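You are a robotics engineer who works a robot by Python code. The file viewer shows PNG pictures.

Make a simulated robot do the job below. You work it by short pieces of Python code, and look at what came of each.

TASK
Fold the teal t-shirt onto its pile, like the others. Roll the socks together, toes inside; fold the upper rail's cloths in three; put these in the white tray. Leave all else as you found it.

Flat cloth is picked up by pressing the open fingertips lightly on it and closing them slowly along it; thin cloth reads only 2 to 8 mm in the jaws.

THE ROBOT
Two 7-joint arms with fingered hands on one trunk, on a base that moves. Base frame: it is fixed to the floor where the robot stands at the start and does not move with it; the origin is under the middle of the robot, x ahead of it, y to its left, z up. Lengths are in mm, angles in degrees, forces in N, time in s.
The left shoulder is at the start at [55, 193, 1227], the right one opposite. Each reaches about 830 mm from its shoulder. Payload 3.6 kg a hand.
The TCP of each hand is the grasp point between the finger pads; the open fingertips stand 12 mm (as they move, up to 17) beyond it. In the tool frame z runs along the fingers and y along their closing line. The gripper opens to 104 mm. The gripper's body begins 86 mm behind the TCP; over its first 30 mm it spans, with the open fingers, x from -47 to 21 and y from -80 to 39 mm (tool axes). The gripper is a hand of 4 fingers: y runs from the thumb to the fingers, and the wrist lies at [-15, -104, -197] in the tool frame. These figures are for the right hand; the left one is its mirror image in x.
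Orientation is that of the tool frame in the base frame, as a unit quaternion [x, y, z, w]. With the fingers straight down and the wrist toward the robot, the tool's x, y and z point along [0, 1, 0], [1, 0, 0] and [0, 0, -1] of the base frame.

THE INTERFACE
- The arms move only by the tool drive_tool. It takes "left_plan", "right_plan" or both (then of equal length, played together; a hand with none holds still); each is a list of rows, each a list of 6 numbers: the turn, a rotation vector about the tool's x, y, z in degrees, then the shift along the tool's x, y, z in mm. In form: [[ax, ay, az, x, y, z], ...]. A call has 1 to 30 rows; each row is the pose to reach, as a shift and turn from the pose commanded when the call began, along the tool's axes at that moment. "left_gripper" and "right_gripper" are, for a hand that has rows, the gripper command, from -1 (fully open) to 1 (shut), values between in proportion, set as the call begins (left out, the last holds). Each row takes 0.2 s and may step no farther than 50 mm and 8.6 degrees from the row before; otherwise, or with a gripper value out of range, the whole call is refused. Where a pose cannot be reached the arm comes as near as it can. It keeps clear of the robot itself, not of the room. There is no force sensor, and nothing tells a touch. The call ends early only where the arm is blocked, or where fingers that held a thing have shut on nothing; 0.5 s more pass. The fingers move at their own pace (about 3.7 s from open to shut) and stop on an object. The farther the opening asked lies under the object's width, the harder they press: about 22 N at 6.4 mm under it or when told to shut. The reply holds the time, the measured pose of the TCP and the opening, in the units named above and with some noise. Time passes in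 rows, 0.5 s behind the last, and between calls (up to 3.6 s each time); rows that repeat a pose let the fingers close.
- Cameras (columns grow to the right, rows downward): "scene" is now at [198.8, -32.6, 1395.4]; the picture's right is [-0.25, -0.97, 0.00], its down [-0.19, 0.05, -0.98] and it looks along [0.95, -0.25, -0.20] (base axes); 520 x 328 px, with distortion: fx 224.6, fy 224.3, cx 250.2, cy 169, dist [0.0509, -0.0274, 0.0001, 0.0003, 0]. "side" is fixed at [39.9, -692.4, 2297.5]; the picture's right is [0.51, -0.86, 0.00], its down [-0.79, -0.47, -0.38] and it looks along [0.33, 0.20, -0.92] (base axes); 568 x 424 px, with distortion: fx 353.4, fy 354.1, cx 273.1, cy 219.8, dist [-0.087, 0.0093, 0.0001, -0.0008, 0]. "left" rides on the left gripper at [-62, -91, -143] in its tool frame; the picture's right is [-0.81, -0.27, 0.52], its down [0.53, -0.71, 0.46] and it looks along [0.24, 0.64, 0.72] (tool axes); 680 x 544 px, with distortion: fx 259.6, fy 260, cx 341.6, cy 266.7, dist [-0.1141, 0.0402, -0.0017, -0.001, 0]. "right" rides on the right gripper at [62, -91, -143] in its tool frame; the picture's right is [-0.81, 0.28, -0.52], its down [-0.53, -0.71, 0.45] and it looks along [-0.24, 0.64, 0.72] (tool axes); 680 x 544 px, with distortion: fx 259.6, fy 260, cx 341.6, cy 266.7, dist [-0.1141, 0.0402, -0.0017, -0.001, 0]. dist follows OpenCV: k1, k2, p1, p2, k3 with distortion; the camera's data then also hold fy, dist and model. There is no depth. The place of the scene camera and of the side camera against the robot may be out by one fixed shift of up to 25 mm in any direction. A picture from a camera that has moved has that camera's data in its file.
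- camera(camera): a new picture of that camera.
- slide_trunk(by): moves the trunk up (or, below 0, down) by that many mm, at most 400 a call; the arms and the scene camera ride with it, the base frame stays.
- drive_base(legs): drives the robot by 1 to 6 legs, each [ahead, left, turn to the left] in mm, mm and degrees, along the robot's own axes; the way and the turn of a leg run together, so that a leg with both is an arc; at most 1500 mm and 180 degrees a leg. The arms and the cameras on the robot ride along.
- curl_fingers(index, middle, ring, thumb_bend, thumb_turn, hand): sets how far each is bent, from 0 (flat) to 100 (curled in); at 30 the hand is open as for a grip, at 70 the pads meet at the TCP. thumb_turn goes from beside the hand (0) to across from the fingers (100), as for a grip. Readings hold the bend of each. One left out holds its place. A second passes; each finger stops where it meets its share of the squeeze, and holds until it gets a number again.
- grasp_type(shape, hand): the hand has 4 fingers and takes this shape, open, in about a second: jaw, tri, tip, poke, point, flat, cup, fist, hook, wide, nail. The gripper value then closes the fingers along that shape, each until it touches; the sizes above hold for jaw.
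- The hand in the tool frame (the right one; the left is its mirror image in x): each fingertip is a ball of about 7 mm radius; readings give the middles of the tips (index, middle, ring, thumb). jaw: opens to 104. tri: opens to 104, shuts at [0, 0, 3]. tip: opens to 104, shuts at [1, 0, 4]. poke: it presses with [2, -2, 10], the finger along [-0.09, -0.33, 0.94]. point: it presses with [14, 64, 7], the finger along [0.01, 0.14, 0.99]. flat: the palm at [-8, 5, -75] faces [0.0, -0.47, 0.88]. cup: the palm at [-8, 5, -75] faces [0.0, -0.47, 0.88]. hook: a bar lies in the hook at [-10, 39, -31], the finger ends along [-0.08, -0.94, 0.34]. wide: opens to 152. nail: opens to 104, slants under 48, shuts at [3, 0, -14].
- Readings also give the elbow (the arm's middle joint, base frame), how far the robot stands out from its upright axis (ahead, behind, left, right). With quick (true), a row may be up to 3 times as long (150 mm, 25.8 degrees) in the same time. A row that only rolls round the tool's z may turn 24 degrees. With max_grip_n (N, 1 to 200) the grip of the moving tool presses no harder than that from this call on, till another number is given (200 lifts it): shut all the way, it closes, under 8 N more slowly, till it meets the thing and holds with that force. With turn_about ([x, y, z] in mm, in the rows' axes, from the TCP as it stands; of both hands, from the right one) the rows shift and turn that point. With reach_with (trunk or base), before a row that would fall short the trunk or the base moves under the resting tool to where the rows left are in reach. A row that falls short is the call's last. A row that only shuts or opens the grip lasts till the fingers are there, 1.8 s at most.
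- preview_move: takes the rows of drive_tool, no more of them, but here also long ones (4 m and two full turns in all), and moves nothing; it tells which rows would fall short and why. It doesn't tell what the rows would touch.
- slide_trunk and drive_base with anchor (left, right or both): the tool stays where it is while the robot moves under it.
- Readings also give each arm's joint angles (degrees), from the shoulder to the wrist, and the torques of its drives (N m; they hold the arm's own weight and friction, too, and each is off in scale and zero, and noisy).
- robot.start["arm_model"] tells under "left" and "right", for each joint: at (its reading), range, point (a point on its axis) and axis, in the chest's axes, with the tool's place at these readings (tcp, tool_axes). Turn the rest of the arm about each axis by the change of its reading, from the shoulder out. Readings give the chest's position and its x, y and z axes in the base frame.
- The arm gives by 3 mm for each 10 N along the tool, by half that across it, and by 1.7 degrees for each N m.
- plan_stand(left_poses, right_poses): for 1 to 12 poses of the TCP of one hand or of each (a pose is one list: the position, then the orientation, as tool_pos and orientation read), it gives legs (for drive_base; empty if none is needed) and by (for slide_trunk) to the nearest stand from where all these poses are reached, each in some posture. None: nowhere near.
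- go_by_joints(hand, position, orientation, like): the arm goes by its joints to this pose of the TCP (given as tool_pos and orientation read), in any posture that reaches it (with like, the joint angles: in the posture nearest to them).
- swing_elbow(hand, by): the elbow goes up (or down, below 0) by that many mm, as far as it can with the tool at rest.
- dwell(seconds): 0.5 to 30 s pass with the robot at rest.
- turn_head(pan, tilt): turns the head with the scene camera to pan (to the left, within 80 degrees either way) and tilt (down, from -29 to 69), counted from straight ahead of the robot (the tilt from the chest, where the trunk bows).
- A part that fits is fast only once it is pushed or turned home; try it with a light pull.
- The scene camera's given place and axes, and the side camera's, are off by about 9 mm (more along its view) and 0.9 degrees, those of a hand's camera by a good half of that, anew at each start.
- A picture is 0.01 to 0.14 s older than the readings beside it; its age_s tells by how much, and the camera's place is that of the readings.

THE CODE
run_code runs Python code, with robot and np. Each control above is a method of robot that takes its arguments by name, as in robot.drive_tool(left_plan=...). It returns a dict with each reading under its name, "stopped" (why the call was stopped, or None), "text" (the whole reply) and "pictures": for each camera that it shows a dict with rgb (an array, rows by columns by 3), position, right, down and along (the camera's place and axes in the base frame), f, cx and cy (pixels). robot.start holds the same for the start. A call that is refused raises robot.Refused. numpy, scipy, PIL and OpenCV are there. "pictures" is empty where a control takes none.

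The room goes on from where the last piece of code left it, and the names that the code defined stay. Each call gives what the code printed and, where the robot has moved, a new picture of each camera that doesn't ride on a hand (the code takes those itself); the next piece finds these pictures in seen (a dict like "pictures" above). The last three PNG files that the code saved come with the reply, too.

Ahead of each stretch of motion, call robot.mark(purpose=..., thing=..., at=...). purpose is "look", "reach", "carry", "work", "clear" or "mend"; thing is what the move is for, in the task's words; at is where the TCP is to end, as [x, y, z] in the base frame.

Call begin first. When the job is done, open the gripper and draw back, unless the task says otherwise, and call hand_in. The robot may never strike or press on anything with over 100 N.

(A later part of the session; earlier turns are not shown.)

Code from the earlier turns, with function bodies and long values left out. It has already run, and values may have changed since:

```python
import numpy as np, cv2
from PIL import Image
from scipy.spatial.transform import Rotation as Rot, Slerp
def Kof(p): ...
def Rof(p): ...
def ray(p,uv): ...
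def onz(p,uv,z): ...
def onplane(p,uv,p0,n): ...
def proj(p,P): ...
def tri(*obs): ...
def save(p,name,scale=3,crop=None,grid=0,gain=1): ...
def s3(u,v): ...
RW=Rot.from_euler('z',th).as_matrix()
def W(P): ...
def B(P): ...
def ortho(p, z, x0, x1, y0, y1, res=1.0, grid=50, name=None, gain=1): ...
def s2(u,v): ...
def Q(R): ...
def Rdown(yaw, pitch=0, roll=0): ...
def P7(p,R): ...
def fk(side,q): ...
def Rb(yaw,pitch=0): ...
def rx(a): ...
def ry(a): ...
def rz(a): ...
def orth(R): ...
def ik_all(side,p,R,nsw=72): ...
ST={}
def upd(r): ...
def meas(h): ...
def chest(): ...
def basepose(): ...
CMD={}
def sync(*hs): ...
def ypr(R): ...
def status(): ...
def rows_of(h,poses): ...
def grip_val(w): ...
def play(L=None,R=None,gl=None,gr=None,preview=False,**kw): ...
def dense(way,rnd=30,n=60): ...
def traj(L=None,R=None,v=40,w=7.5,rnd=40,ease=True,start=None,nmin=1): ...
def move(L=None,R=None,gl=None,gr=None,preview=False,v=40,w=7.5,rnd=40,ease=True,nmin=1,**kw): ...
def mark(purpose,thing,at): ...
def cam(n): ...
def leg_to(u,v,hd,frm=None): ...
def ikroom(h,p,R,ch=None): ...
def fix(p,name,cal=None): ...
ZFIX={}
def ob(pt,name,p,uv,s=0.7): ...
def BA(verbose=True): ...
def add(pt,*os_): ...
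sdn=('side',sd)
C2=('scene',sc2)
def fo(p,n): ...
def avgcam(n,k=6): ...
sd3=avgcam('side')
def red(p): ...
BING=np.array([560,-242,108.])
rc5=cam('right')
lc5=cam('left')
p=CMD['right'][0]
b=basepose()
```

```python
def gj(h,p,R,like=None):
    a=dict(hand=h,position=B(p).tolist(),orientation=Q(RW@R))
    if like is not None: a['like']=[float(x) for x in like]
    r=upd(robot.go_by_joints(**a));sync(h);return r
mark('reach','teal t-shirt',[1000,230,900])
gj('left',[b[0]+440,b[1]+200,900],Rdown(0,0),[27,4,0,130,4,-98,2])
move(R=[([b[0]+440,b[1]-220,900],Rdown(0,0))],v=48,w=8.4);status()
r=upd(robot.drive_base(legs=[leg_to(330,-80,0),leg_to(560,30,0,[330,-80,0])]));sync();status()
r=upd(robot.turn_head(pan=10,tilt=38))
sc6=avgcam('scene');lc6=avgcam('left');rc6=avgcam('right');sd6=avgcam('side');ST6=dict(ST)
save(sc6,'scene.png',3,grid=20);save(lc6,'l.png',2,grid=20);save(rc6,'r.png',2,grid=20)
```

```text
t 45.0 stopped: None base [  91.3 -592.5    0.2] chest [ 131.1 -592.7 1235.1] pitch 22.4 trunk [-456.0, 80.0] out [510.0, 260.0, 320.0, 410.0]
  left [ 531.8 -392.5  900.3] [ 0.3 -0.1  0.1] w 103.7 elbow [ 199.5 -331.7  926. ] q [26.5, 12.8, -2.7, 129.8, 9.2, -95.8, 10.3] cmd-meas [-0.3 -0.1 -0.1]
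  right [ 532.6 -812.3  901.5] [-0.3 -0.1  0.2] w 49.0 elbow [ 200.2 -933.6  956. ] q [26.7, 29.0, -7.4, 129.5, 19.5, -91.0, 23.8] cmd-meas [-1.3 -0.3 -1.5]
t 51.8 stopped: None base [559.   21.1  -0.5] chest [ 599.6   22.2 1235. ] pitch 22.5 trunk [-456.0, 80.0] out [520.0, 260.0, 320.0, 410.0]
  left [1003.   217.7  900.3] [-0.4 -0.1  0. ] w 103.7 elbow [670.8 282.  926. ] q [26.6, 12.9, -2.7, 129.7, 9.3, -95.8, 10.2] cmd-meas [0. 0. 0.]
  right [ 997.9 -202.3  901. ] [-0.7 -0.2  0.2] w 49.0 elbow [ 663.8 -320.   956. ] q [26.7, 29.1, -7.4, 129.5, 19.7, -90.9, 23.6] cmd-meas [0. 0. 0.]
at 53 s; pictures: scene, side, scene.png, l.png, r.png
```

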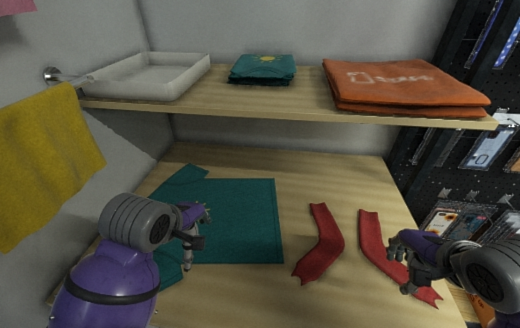

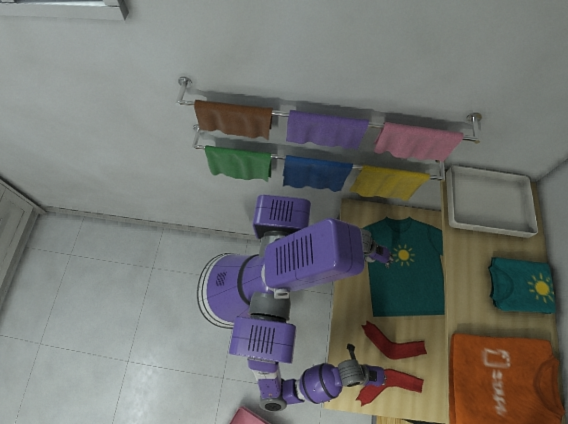

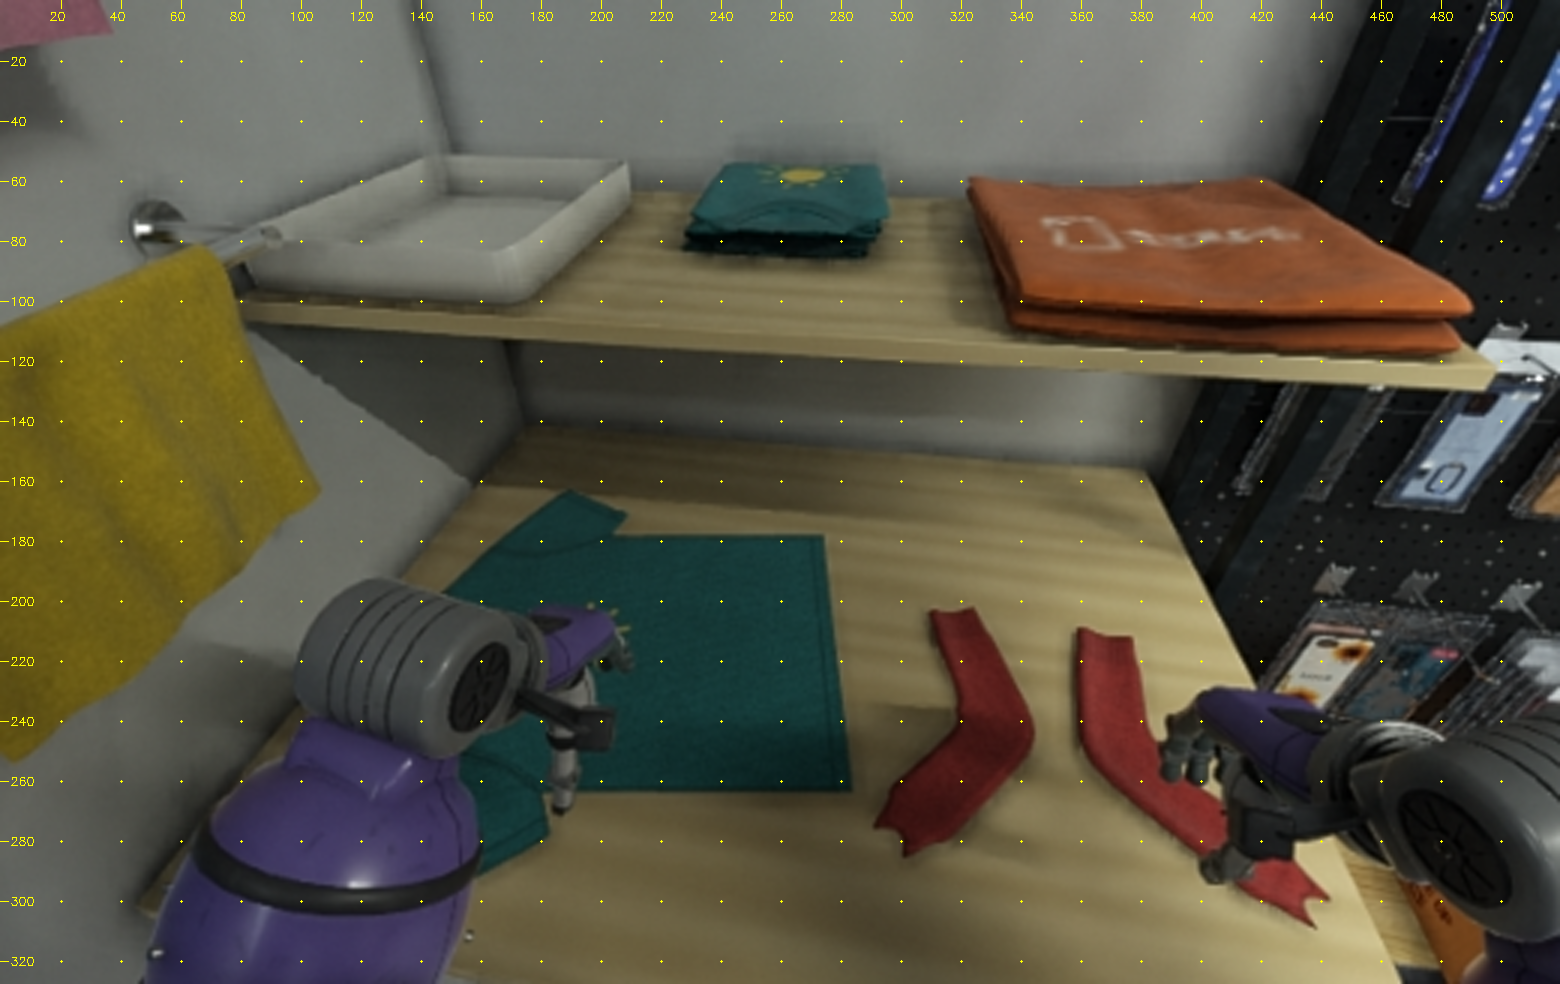

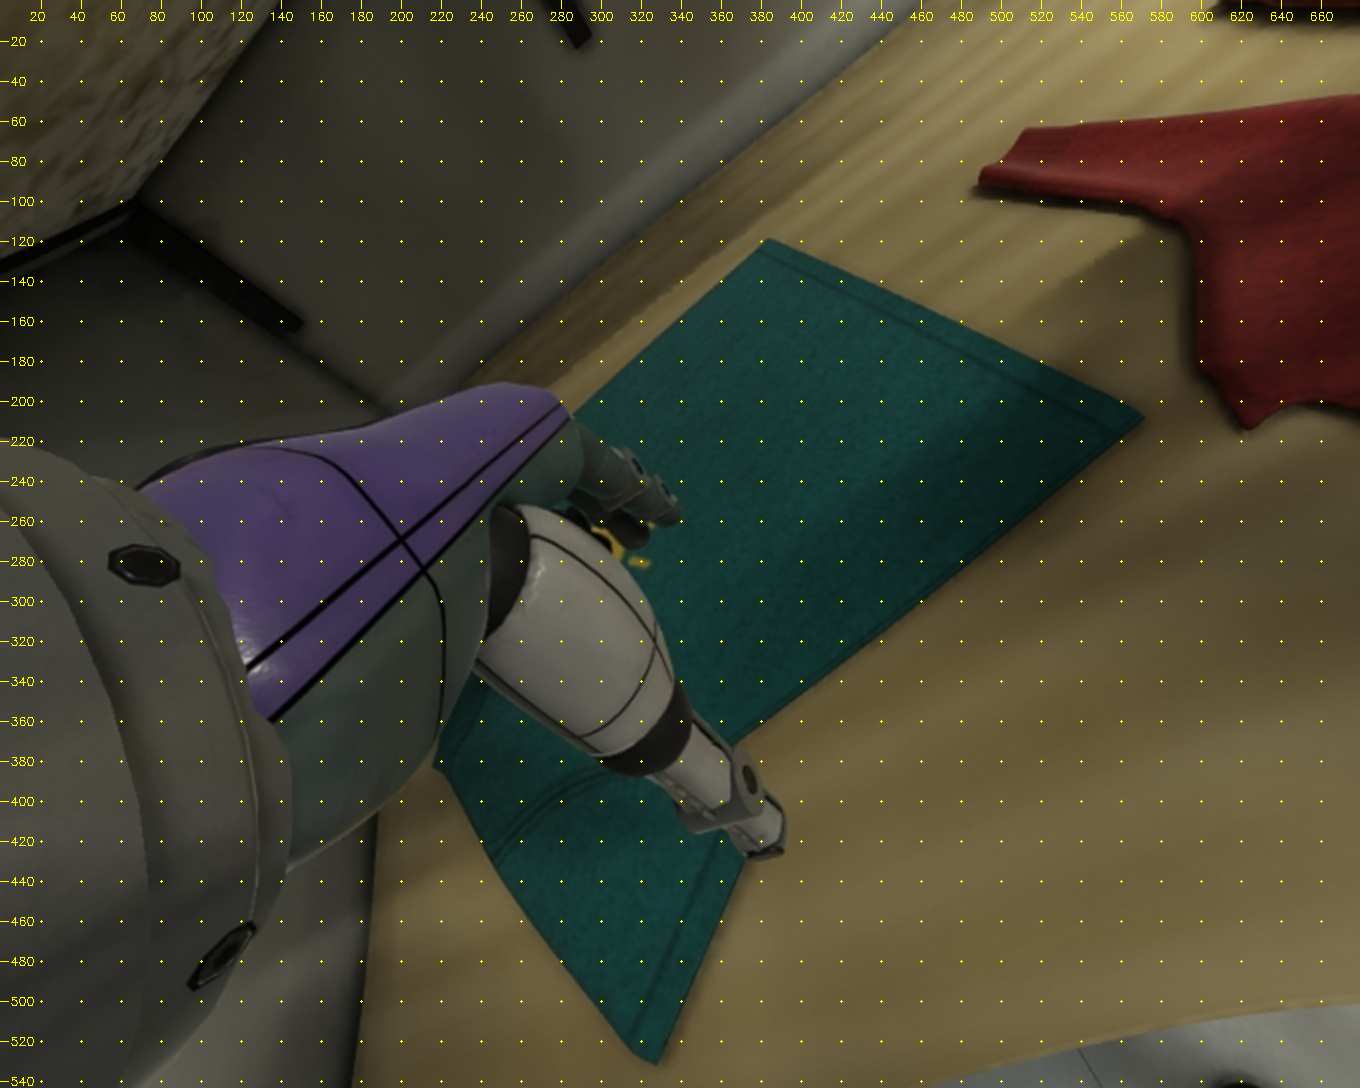

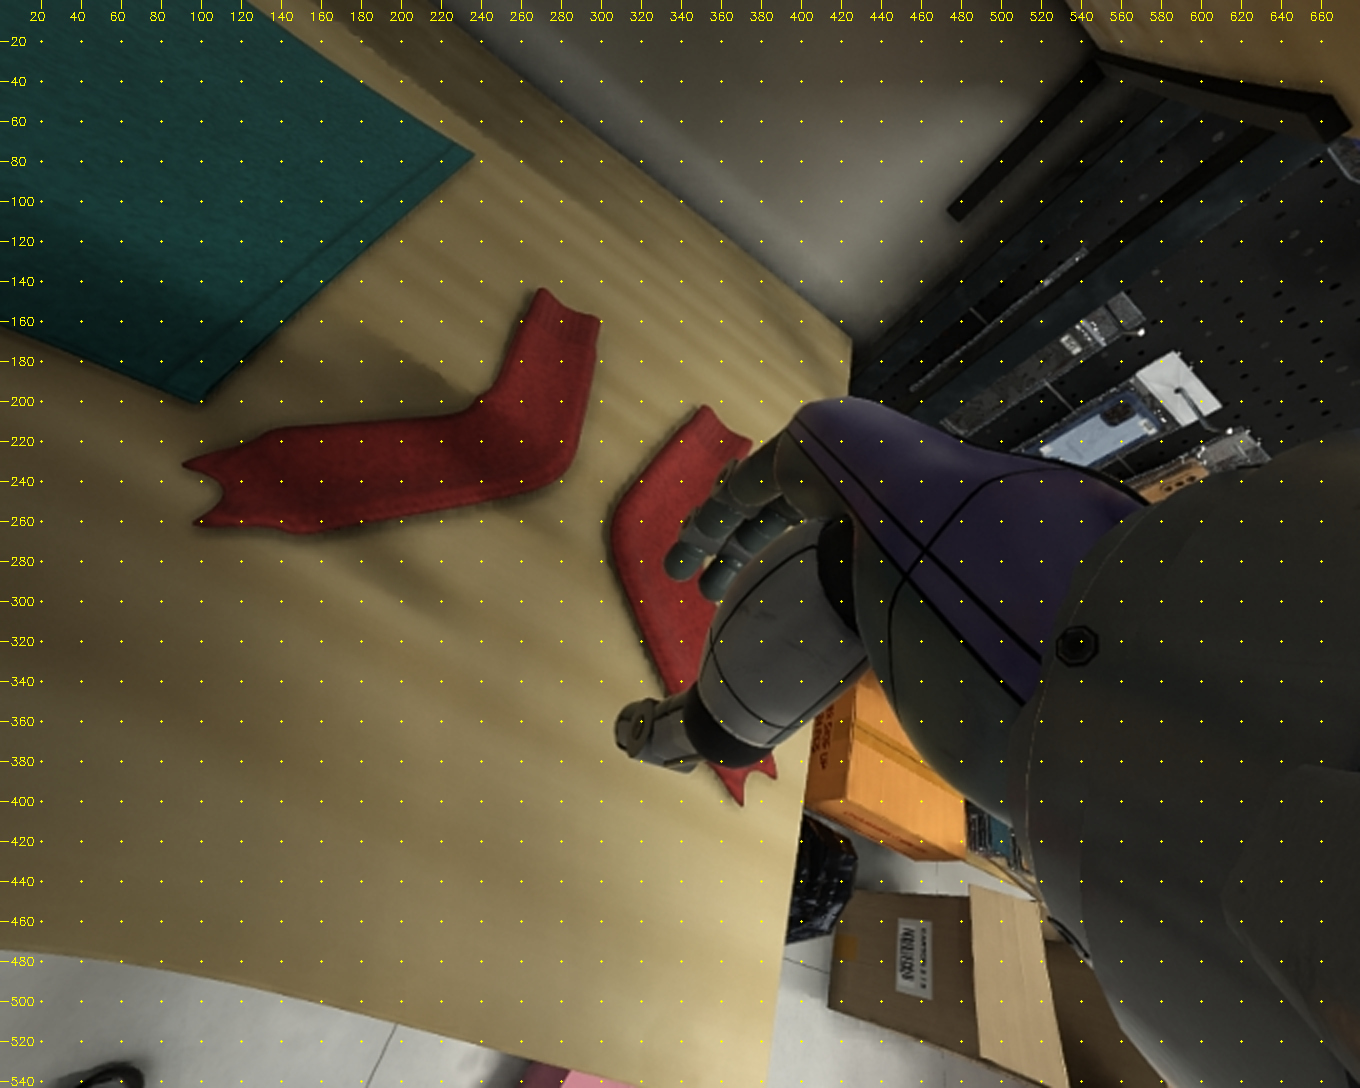

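```python
L6=('left',lc6);R6=('right',rc6);C6=('scene',sc6)
def s5(u,v): return ((u+.5)/5-.5+300,(v+.5)/5-.5+140)
add('hemN',(*L6,s2(1145,417)),(*R6,s2(199,404)),(*C6,s3(852,792)));ZFIX['hemN']='T'
add('hemF',(*L6,s2(769,238)),(*R6,s2(475,155)),(*C6,s3(823,535)),(*C2,s3(467,238)));ZFIX['hemF']='T'
add('slvN',(*L6,s2(657,1065)))
add('slvF',(*C6,s3(571,489)),(*C2,s3(252,234)));ZFIX['slvF']='T'
add('colN',(*L6,s2(432,765)),(*sdn,s5(432,383)),(*C2,s3(103,358)));ZFIX['colN']='T'
add('toeL1',(*L6,s2(1248,430)),(*R6,s2(182,464)),(*C6,s3(874,826)),(*sdn,s5(336,904)))
add('toeL2',(*R6,s2(192,524)),(*C6,s3(904,857)),(*sdn,s5(307,927)))
add('cufL1',(*L6,s2(978,181)),(*R6,s2(541,288)),(*C6,s3(930,611)),(*sdn,s5(622,1005)))
add('cufL2',(*L6,s2(1025,129)),(*R6,s2(600,319)),(*C6,s3(973,607)),(*sdn,s5(634,1069)))
add('cufR1',(*R6,s2(706,404)),(*C6,s3(1078,627)),(*sdn,s5(619,1198)))
add('cufR2',(*R6,s2(752,441)),(*C6,s3(1132,637)),(*sdn,s5(609,1264)))
add('toeR',(*R6,s2(777,778)),(*C6,s3(1330,900)))
add('toeR2',(*R6,s2(742,807)),(*C6,s3(1316,927)),(*sdn,s5(278,1301)))
add('tabFR',(*R6,s2(852,340)),(*C6,s3(1143,470)))
add('shelfNR',(*C6,s3(1497,365)))
add('pileSun',(*C6,s3(803,176)),(*sdn,s5(1211,742)))
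add('pileFL',(*C6,s3(727,163)),(*sdn,s5(1246,615)))
add('pileFR',(*C6,s3(879,165)),(*sdn,s5(1277,862)))
add('trayFR',(*C6,s3(627,160)),(*sdn,s5(1186,462)))
add('trayNR',(*C6,s3(512,250)),(*sdn,s5(765,412)))
add('trayFL',(*C6,s3(436,155)),(*sdn,s5(1140,177)))
add('yelBR',(*C6,s3(321,490)),(*sdn,s5(541,304)))
add('yelTR',(*C6,s3(208,247)),(*sdn,s5(652,174)))
X=BA()
for k in X:
    if k[:2] not in('bi','b2') and not(k[0]=='t' and len(k)==2): print(k,X[k])
```

```text
scene [-0.62, -0.23, 0.86, -7.35, 7.8, -20.1]
side [0.36, -0.29, -0.15, 5.07, 9.57, 15.78]
left [0.13, -0.18, -0.16, -1.53, 1.81, 6.54]
right [-0.3, -0.04, 0.45, 2.77, -1.86, 0.8]
table z 798.69638486552 rms 0.7675704264319168
  outlier tabNR right [190.2 122.8] [ 0.1 -2.3]
  outlier loL scene [223.3 244. ] [-0.5 -3.1]
  outlier pinkTR side [463.  133.3] [0.2 2.5]
  outlier b2FR left [508.8  58.8] [-1.6 -1.3]
colN [1077.9  478.3  799. ]
cufL1 [1248.2  -55.4  803.8]
cufL2 [1260.9 -101.9  804. ]
cufR1 [1244.8 -204.2  807.4]
cufR2 [1237.6 -250.9  809.3]
hemF [1362.6   65.6  799.1]
hemN [1035.    15.8  799. ]
loL [ 256.4  461.  1197.7]
pileFL [1542.4  206.5 1172.4]
pileFR [1540.8   39.5 1173.3]
pileSun [1507.4  116.9 1168.6]
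pinkTR [1120.3  457.3 1445.7]
purpBL [ 598.2  456.  1313.8]
shelfNR [1190.9 -350.6 1138.4]
slvF [1407.2  410.7  798.7]
slvN [890.2 335.2 799. ]
sun [1157.5  303.1  798.9]
tabFR [1554.  -352.3  798.4]
tabNL [862.8 535.3 798.3]
tabNR [ 864.3 -354.3  797.8]
toeL1 [1006.7   -1.6  800. ]
toeL2 [985.2 -24.9 804.1]
toeR [1005.9 -328.4  800.7]
toeR2 [ 983.4 -309.6  800.3]
trayFL [1508.5  536.3 1178.9]
trayFR [1507.4  310.2 1180.3]
trayNR [1199.7  301.2 1183.6]
upL [ 255.3  458.6 1434.4]
yelBR [1097.4  450.8 1024.8]
yelTR [1118.7  466.  1203.2]
at 53 s; pictures: none, as the robot has not moved
```

```python
ZT=798.
sdE=seen['side'] if False else sd3
a=ortho(fix(sd3,'side'),ZT+1,850,1450,-380,540,1.0);bb=ortho(fix(sc6,'scene'),ZT+1,850,1450,-380,540,1.0)
Image.fromarray(np.vstack([a,bb])).save('o1.png')
a=ortho(fix(sd3,'side'),1170,1280,1580,-20,260,.4,20);bb=ortho(fix(sc6,'scene'),1170,1280,1580,-20,260,.4,20,gain=1.4)
Image.fromarray(np.hstack([a,bb])).save('o2.png')
save(sc6,'a.png',10,(215,40,310,100),gain=1.8)
def tips(h,st=None):
    st=st or ST;p=np.array(st[h+'_tool_pos']);R=Rot.from_quat(st[h+'_orientation']).as_matrix();return p+np.array(st[h+'_fingertips'])@R.T
for h,p in(('left',lc6),('right',rc6)):
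    print(h,(proj(fix(p,h),tips(h))*2).tolist(),(proj(p,tips(h))*2).tolist());print((proj(fix(sc6,'scene'),tips(h))*3).tolist())
```

```text
left [[662.1858741635981, 507.36299000471854], [628.203574939162, 527.7900851073289], [590.0901108987466, 543.8828022347857], [746.0153834454154, 814.4301979396364]] [[657.4854593597391, 511.38188042497063], [624.6266844097055, 531.1803760633204], [587.6870535234949, 546.8529428615864], [736.913891373486, 806.7098099928453]]
[[623.7627043171105, 664.34106833248], [604.3313272199223, 660.578727648446], [584.1137486638736, 654.1279283863264], [560.2896986899907, 797.636870980815]]
right [[685.9559184082366, 558.1311707577947], [720.8926698597445, 581.5150839402895], [760.0363931481429, 599.5697334753896], [646.0361730637864, 724.1352002359105]] [[692.5522138232685, 555.9213794589297], [726.9984290067262, 579.614405188152], [765.8281563332716, 597.9183899821386], [653.1663377470824, 720.0636479320408]]
[[1171.559918145561, 770.6782685389564], [1198.576668439668, 775.3439703129176], [1228.1293020086434, 776.8841013124904], [1215.1699677625945, 868.2372065123313]]
at 53 s; pictures: o1.png, o2.png, a.png
```

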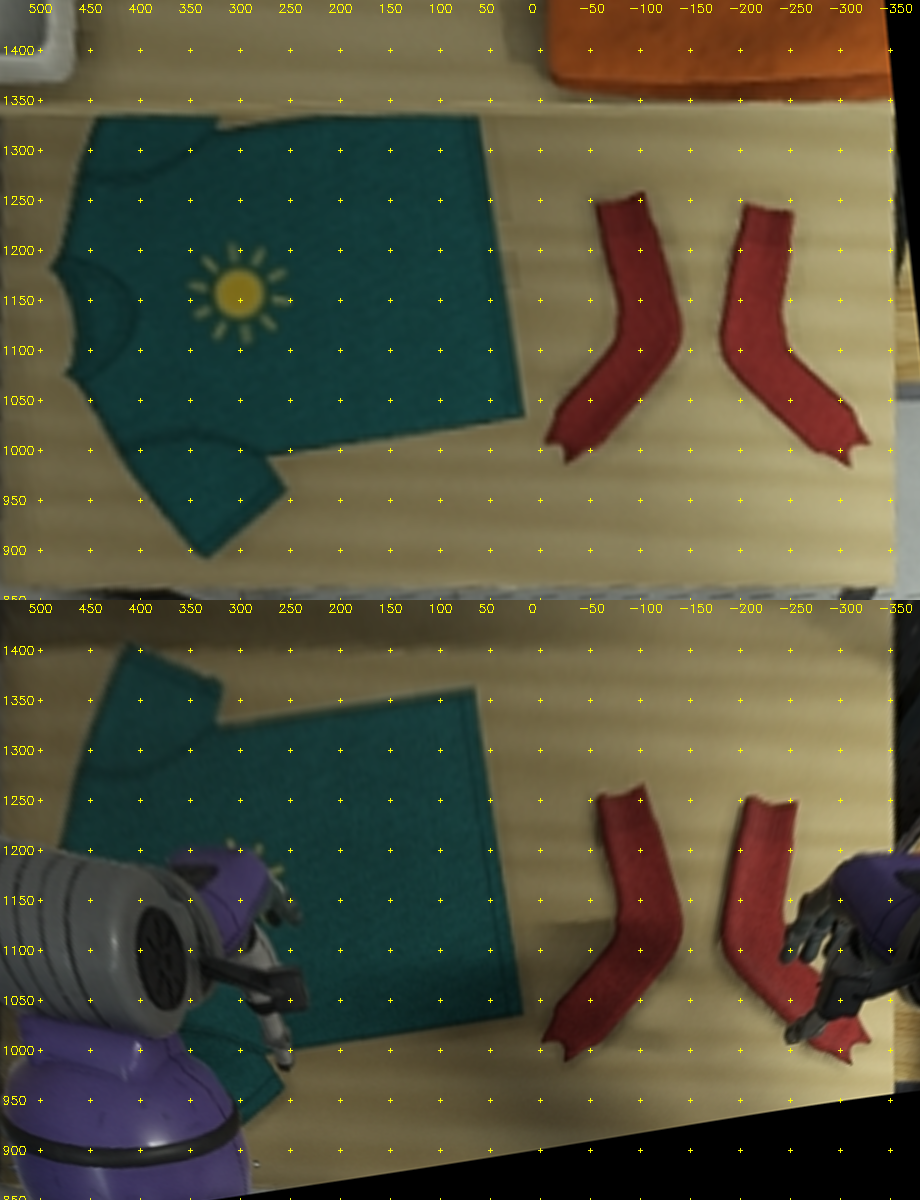

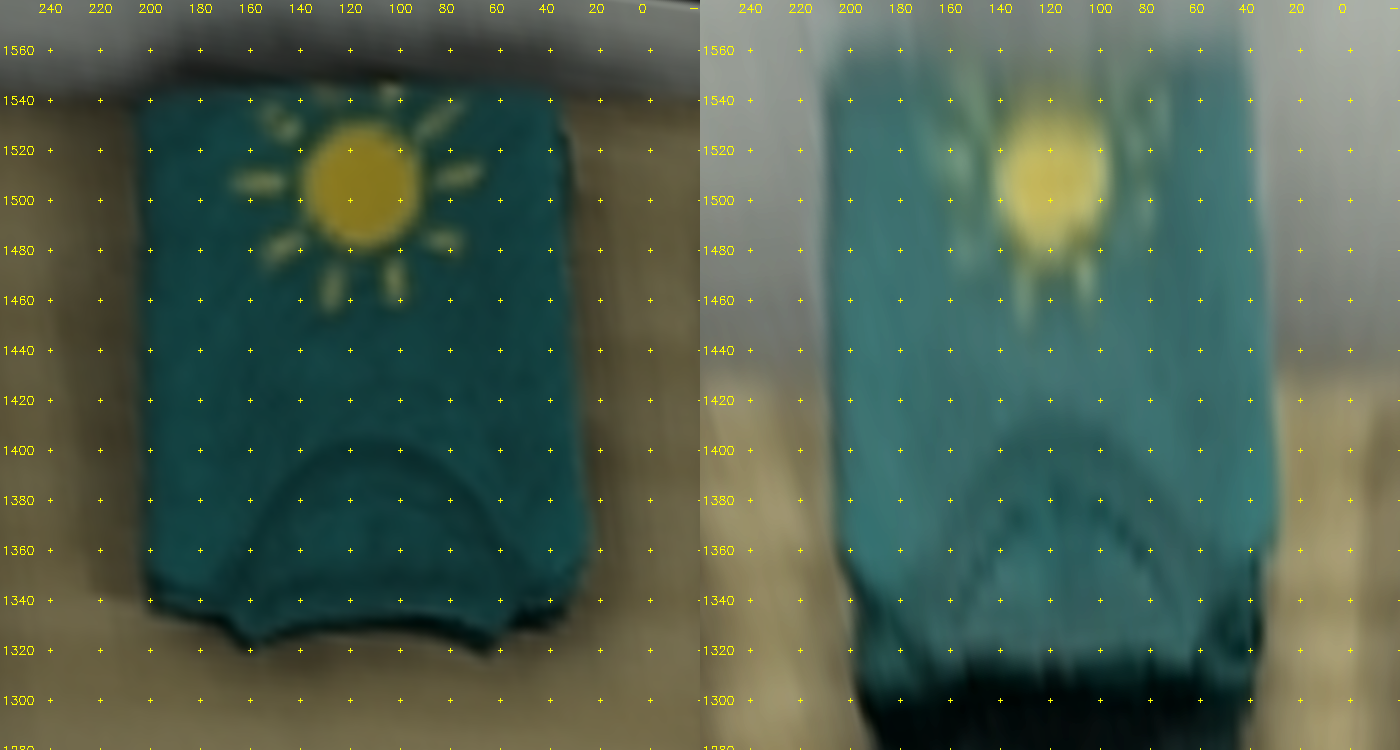

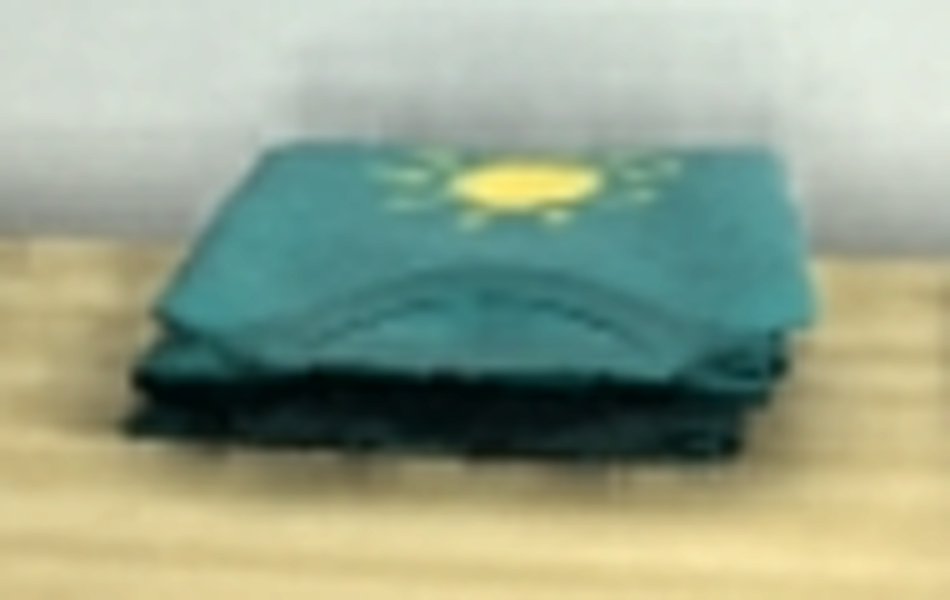

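```python
print(ST['right_fingertips'],ST['right_bend'])
lib4=r'''
def chest_at(bu,bv,hd,s=0):
    f=np.interp(s,[-400,0,80],[138,39,19]);pit=np.interp(s,[-400,0,80],[47,22.5,17.6]);Rz=rz(np.radians(hd))
    return np.array([bu,bv,0])+Rz@np.array([f,0,1234.8+s*1.01]),Rz@ry(np.radians(pit))
def seg_pts(a,b,n=6): return a+(b-a)*np.linspace(0,1,n)[:,None]
def boxd(P,lo,hi): return np.linalg.norm(np.maximum(0,np.maximum(np.array(lo)-P,P-np.array(hi))),axis=-1)
BOXES={'table':([863,-355,770],[1560,545,798]),'shelf':([1188,-352,1117],[1560,545,1139]),'wallL':([-900,545,0],[1700,700,2500]),'wallB':([1560,-2000,0],[1700,700,2500]),
 'low':([250,440,1020],[1180,485,1208]),'up':([250,440,1310],[1180,485,1447]),'tray':([1195,298,1139],[1512,540,1185]),'orange':([1195,-345,1139],[1545,-50,1185])}
def arm_spheres(h,p,R,el):
    sg=1 if h=='right' else -1
    T=lambda v:np.array(p)+R@(np.array(v)*[sg,1,1])
    wr=T([-15,-104,-197])
    S=[(wr,52),(T([62,-91,-143]),22),(T([-15,-71,-153]),42),(T([-12,-30,-110]),38),(T([-12,10,-70]),34),(el,52)]
    for f,rr in((.25,42),(.45,58),(.65,58),(.82,42)): S.append((el+(wr-el)*f,rr))
    return S
def clear(h,p,R,el,skip=()):
    S=arm_spheres(h,p,R,el);P=np.array([s[0] for s in S]);rr=np.array([s[1] for s in S]);best=(1e9,'',0)
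    for k,(lo,hi) in BOXES.items():
        if k in skip: continue
        d=boxd(P,lo,hi)-rr
        if d.min()<best[0]: best=(d.min(),k,int(d.argmin()))
    return best
def check(h,poses,ch=None,q0=None,verbose=True,skip=(),every=1):
    """follow the nearest solution; print margins"""
    q=np.array(q0 if q0 is not None else ST[h+'_joint angles'],float);worst=[1e9,1e9];els=[]
    for i,(p,R) in enumerate(poses):
        sol,d=ikroom(h,p,R,ch)
        if not len(sol):
            print(h,i,np.array(p),ypr(R),'NO IK d',round(d));els.append(None);worst[0]=-1;continue
        j=(((sol[:,:7]-q)**2).sum(1)+40*np.maximum(0,12-sol[:,10])**2).argmin();q=sol[j,:7];c=clear(h,p,R,sol[j,7:10],skip);els.append(sol[j,7:10])
        worst=[min(worst[0],sol[j,10]),min(worst[1],c[0])]
        if verbose and i%every==0: print(h[0],i,np.array(p).round(),ypr(R).round(),'d',round(d),'q',q.round(),'el',sol[j,7:10].round(),'m',round(sol[j,10]),'clr',round(c[0]),c[1],c[2])
    return worst,els
def handgap(a,b,ea=None,eb=None):
    A=arm_spheres('left',*a,ea if ea is not None else a[0]+a[1]@[15,-200,-300]);Bb=arm_spheres('right',*b,eb if eb is not None else b[0]+b[1]@[-15,-200,-300])
    if ea is None: A=A[:5]
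    if eb is None: Bb=Bb[:5]
    A=A+[(a[0]+a[1]@[12,10,-20],30)];Bb=Bb+[(b[0]+b[1]@[-12,10,-20],30)]
    return min(np.linalg.norm(x[0]-y[0])-x[1]-y[1] for x in A for y in Bb)
'''
open('lib4.py','w').write(lib4);exec(lib4)
O=np.array([1131.5,483.]);es=np.array([.9886,.150]);et=np.array([.150,-.9886])
def SH(s,t,z=ZT): return np.r_[O+s*es+t*et,z]
print(SH(-86,45),SH(-86,420))
for base,s in(((559,21,0),0),((559,21,0),-100),((500,60,0),-80)):
    ch=chest_at(*base,s);print(base,s)
    Lp=[(SH(-86,45,812),Rdown(8.6,0,20)),([1060,370,900],Rdown(0,0,15)),([1040,370,1050],Rdown(0,15,10)),([1000,370,1170],Rdown(0,20,5)),([1060,380,1000],Rdown(0,10,10)),([1230,390,812],Rdown(0,0,10))]
    check('left',Lp,ch)
```

```text
[[5.9, 32.5, 3.7], [-11.5, 32.5, 4.4], [-28.0, 31.6, -0.2], [0.3, -33.0, 2.7]] [51.0, 51.0, 51.0, 51.0, 100.0]
[1053.2  425.6  798. ] [1109.5   54.9  798. ]
(559, 21, 0) 0
l 0 [1053.  426.  812.] [ 9. -0. 20.] d 433 q [ 28.  24.   4.  99.   2. -71.   2.] el [674. 344. 948.] m 44 clr 33 low 0
l 1 [1060  370  900] [ 0. -0. 15.] d 383 q [ 34.  28.   3. 112.  14. -86.  -0.] el [699. 359. 962.] m 29 clr 34 low 7
l 2 [1040  370 1050] [-0. 15. 10.] d 304 q [ 39.  31.  16. 131.  26. -97.   2.] el [717. 380. 981.] m 13 clr 15 low 7
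l 3 [1000  370 1170] [ 0. 20.  5.] d 282 q [  49.   50.   20.  135.   51. -104.   20.] el [ 726.  460. 1068.] m 9 clr -52 low 5
l 4 [1060  380 1000] [-0. 10. 10.] d 344 q [ 35.  42.   6. 122.  30. -86.  12.] el [ 694.  427. 1011.] m 22 clr -36 low 5
l 5 [1230  390  812] [ 0. -0. 10.] d 576 q [ 67.  22. -13.  46.  20. -51.  -8.] el [ 841.  326. 1040.] m 44 clr 18 low 0
(559, 21, 0) -100
l 0 [1053.  426.  812.] [ 9. -0. 20.] d 369 q [ 37.  28.   9. 116.   8. -90.  -1.] el [707. 365. 858.] m 25 clr 33 low 0
l 1 [1060  370  900] [ 0. -0. 15.] d 338 q [  48.   37.    3.  123.   25. -104.    5.] el [752. 401. 899.] m 11 clr 19 low 7
l 2 [1040  370 1050] [-0. 15. 10.] d 297 q [  60.   52.   10.  132.   46. -106.   20.] el [762. 462. 978.] m 9 clr -36 low 6
l 3 [1000  370 1170] [ 0. 20.  5.] d 316 q [  81.   70.    4.  128.   70. -104.   31.] el [ 742.  507. 1084.] m 11 clr -58 low 7
l 4 [1060  380 1000] [-0. 10. 10.] d 323 q [ 54.  67.  -2. 127.  51. -88.  29.] el [ 719.  500. 1025.] m 17 clr -55 low 7
l 5 [1230  390  812] [ 0. -0. 10.] d 523 q [ 74.  38. -28.  71.  32. -68.   7.] el [840. 393. 963.] m 47 clr 9 low 8
(500, 60, 0) -80
l 0 [1053.  426.  812.] [ 9. -0. 20.] d 420 q [ 46.  25.  -3. 103.   2. -86.   5.] el [694. 386. 887.] m 29 clr 33 low 0
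l 1 [1060  370  900] [ 0. -0. 15.] d 391 q [  56.   24.   -4.  110.   12. -100.    0.] el [738. 379. 908.] m 15 clr 28 low 7
l 2 [1040  370 1050] [-0. 15. 10.] d 334 q [  67.   40.   -4.  124.   31. -105.   17.] el [752. 453. 979.] m 10 clr -29 low 6
l 3 [1000  370 1170] [ 0. 20.  5.] d 332 q [  89.   58.  -12.  124.   56. -105.   32.] el [ 740.  514. 1088.] m 10 clr -58 low 7
l 4 [1060  380 1000] [-0. 10. 10.] d 364 q [ 69.  55. -22. 117.  40. -89.  29.] el [ 721.  503. 1025.] m 26 clr -57 low 7
l 5 [1230  390  812] [ 0. -0. 10.] d 578 q [ 86.  25. -35.  44.  30. -57.   3.] el [ 836.  369. 1013.] m 42 clr 13 low 8
at 53 s; pictures: none, as the robot has not moved
```

```python
gL=SH(-86,48,806);gR=SH(-86,425,806);print(gL,gR)
RL=Rdown(15,-2,15);RR=Rdown(9,0,0)
a,b_=traj([(gL+[0,-10,40],RL),(gL,RL)],[(gR+[0,0,40],RR),(gR,RR)],v=40)
_,e=check('left',a,every=3);check('right',b_,every=3)
qL=ikroom('left',gL,RL)[0];qL=qL[np.abs(qL[:,:7]-[30,15,0,100,0,-75,0]).sum(1).argmin(),:7]
for pit,u in((35,1060),(25,1060),(45,1080)):
    a,b_=traj([([1060,385,900],Rdown(15,5,15)),([u,340,1165],Rdown(10,pit,10))],[([1100,5,900],Rdown(9,5,0)),([u-25,-40,1165],Rdown(0,pit,0))],v=40,start={'left':(gL,RL),'right':(gR,RR)})
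    print(pit,u);check('left',a,q0=qL,every=3);check('right',b_,q0=[45,10,-20,70,0,-60,0],every=3)
```

```text
[1053.7  422.6  806. ] [1110.2   49.9  806. ]
l 0 [1007.  231.  896.] [ 1. -0.  1.] d 314 q [ 27.  12.  -1. 128.   9. -95.   9.] el [671. 281. 926.] m 16 clr 120 low 7
l 3 [1028.  314.  874.] [ 7. -2.  7.] d 355 q [ 28.  18.   4. 119.   7. -90.   8.] el [677. 313. 936.] m 25 clr 80 low 7
l 6 [1049.  394.  850.] [14. -2. 14.] d 406 q [ 30.  23.   5. 107.   5. -84.   8.] el [690. 341. 949.] m 31 clr 42 low 2
r 0 [1006. -185.  897.] [-0. -0.  0.] d 316 q [ 28.  25.  -9. 128.  16. -92.  22.] el [ 673. -299.  947.] m 16 clr 135 table 4
r 3 [1053.  -78.  874.] [ 4. -0.  0.] d 375 q [ 37.  10. -22. 114.   3. -89.  21.] el [ 722. -217.  936.] m 26 clr 112 table 4
r 6 [1100.   28.  850.] [ 8. -0.  0.] d 455 q [ 45.  -5. -27.  93.  -6. -80.  19.] el [ 759. -131.  951.] m 18 clr 88 table 4
35 1060
l 0 [1055.  416.  823.] [15. -1. 15.] d 427 q [ 31.  17.  11. 101.  -1. -77.   1.] el [691. 311. 938.] m 38 clr 34 low 0
l 3 [1060.  380.  928.] [14.  8. 14.] d 358 q [ 34.  14.  11. 118.  -5. -88.   0.] el [707. 293. 937.] m 26 clr 34 low 4
l 6 [1060.  362. 1037.] [12. 20. 12.] d 299 q [ 40.  14.  12. 132.  -2. -94.  -2.] el [736. 293. 947.] m 12 clr 51 low 4
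l 9 [1060.  343. 1147.] [10. 33. 10.] d 264 q [  51.   14.   12.  139.    0. -100.   -2.] el [790. 297. 978.] m 5 clr 69 low 4
r 0 [1108.   42.  823.] [ 9.  1. -0.] d 476 q [ 43. -10. -23.  87. -11. -73.  15.] el [ 748. -106.  951.] m 13 clr 61 table 4
r 3 [1093.    0.  928.] [ 8.  8. -0.] d 394 q [ 43.  -4. -24. 110.  -7. -86.  14.] el [ 750. -138.  946.] m 19 clr 117 shelf 4
r 6 [1066.  -18. 1037.] [ 5. 21. -1.] d 314 q [ 45.  -4. -26. 129. -14. -96.  15.] el [ 760. -139.  951.] m 15 clr 102 shelf 4
r 9 [1039.  -37. 1147.] [ 1. 33. -0.] d 258 q [  54.   -6.  -27.  141.  -21. -106.   12.] el [ 801. -124.  978.] m 3 clr 139 table 5
25 1060
l 0 [1055.  416.  823.] [15. -1. 15.] d 427 q [ 31.  17.  11. 101.  -1. -77.   1.] el [691. 311. 938.] m 38 clr 34 low 0
l 3 [1060.  380.  928.] [14.  7. 14.] d 360 q [ 34.  14.  11. 118.  -4. -89.  -0.] el [711. 294. 938.] m 26 clr 34 low 4
l 6 [1060.  362. 1037.] [12. 15. 12.] d 311 q [  44.   14.   12.  129.   -2. -100.   -3.] el [756. 297. 958.] m 15 clr 49 low 4
l 9 [1060.  343. 1147.] [10. 24. 10.] d 289 q [  57.   38.   -0.  134.   17. -108.   21.] el [ 785.  404. 1040.] m 7 clr -16 low 5
r 0 [1108.   42.  823.] [ 9.  1. -0.] d 476 q [ 43. -10. -23.  87. -11. -73.  15.] el [ 748. -106.  951.] m 13 clr 61 table 4
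r 3 [1093.    0.  928.] [ 8.  7. -0.] d 396 q [ 44.  -4. -24. 109.  -7. -88.  14.] el [ 754. -138.  948.] m 19 clr 116 shelf 4
r 6 [1066.  -18. 1037.] [ 4. 15. -0.] d 325 q [  49.   -4.  -25.  126.  -11. -102.   15.] el [ 779. -137.  962.] m 13 clr 96 shelf 4
r 9 [1039.  -37. 1147.] [ 1. 24. -0.] d 281 q [  57.  -20.  -19.  136.  -27. -112.   -2.] el [ 804.  -59. 1003.] m 3 clr 143 orange 4
45 1080
l 0 [1055.  416.  823.] [15. -1. 15.] d 427 q [ 31.  17.  11. 101.  -1. -77.   1.] el [691. 311. 938.] m 38 clr 34 low 0
l 3 [1062.  381.  927.] [14.  9. 14.] d 359 q [ 33.  13.  11. 118.  -5. -86.   0.] el [705. 292. 936.] m 26 clr 35 low 4
l 6 [1070.  362. 1037.] [12. 26. 12.] d 299 q [ 37.  13.  12. 132.  -3. -86.  -0.] el [722. 289. 941.] m 12 clr 52 low 4
l 9 [1079.  343. 1147.] [10. 42. 10.] d 266 q [ 44.  13.  12. 139.  -2. -84.   0.] el [760. 289. 957.] m 5 clr 71 low 4
r 0 [1108.   42.  823.] [ 9.  1. -0.] d 476 q [ 43. -10. -23.  87. -11. -73.  15.] el [ 748. -106.  951.] m 13 clr 61 table 4
r 3 [1095.    1.  927.] [ 8.  9. -0.] d 394 q [ 43.  -4. -24. 110.  -8. -85.  14.] el [ 748. -139.  945.] m 19 clr 117 shelf 4
r 6 [1077.  -18. 1037.] [ 5. 26. -1.] d 314 q [ 42.  -3. -26. 128. -16. -88.  15.] el [ 747. -143.  944.] m 16 clr 98 shelf 4
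r 9 [1058.  -37. 1147.] [ 1. 42. -0.] d 260 q [ 47.  -4. -28. 140. -24. -90.  14.] el [ 769. -134.  956.] m 4 clr 132 table 5
at 53 s; pictures: none, as the robot has not moved
```

```python
mark('reach','teal t-shirt',gL)
gL=SH(-86,46,818);gR=SH(-86,425,818)
move([(gL+[0,-15,35],RL),(gL,RL)],[(gR+[0,0,35],RR),(gR,RR)],gl=grip_val(46),gr=grip_val(46),v=[32,15],max_grip_n=200);status()
print(W(tips('left')),W(tips('right')));print(ST['left_joint torques'],ST['right_joint torques'])
lc7=avgcam('left');rc7=avgcam('right');sc7=avgcam('scene');ST7=dict(ST)
save(lc7,'l.png',2,grid=20,gain=1.5);save(rc7,'r.png',2,grid=20,gain=1.5);save(sc7,'scene.png',3,grid=20,gain=1.3)
```

```text
t 56.6 stopped: None base [559.3  21.3  -0.5] chest [ 599.7   22.2 1234.8] pitch 22.5 trunk [-456.0, 80.0] out [610.0, 260.0, 450.0, 280.0]
  left [1052.3  423.5  817.9] [14.8 -1.8 14.8] w 46.0 elbow [685.5 343.  949. ] q [29.7, 23.8, 6.7, 99.5, 4.0, -76.3, 7.0] cmd-meas [1.  1.1 0.1]
  right [1109.6   49.6  818.4] [ 8.9 -0.   0.3] w 45.9 elbow [ 805.4 -184.   978. ] q [56.1, 6.2, -48.3, 84.4, 6.0, -73.4, 39.7] cmd-meas [ 0.6  0.3 -0.4]
[[1082.4  425.8  811.5]
 [1078.4  442.2  815.9]
 [1076.2  456.3  824.7]
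 [1023.2  416.7  815.1]] [[1138.5   59.8  815.2]
 [1140.9   43.8  814.5]
 [1144.4   26.5  818.7]
 [1078.6   44.9  815.1]]
[8.98, 5.74, 2.8, 5.98, -0.47, 0.37, 0.1] [13.31, -1.21, 2.63, 5.05, -0.25, 0.52, 0.04]
at 57 s; pictures: scene, side, l.png, r.png, scene.png
```

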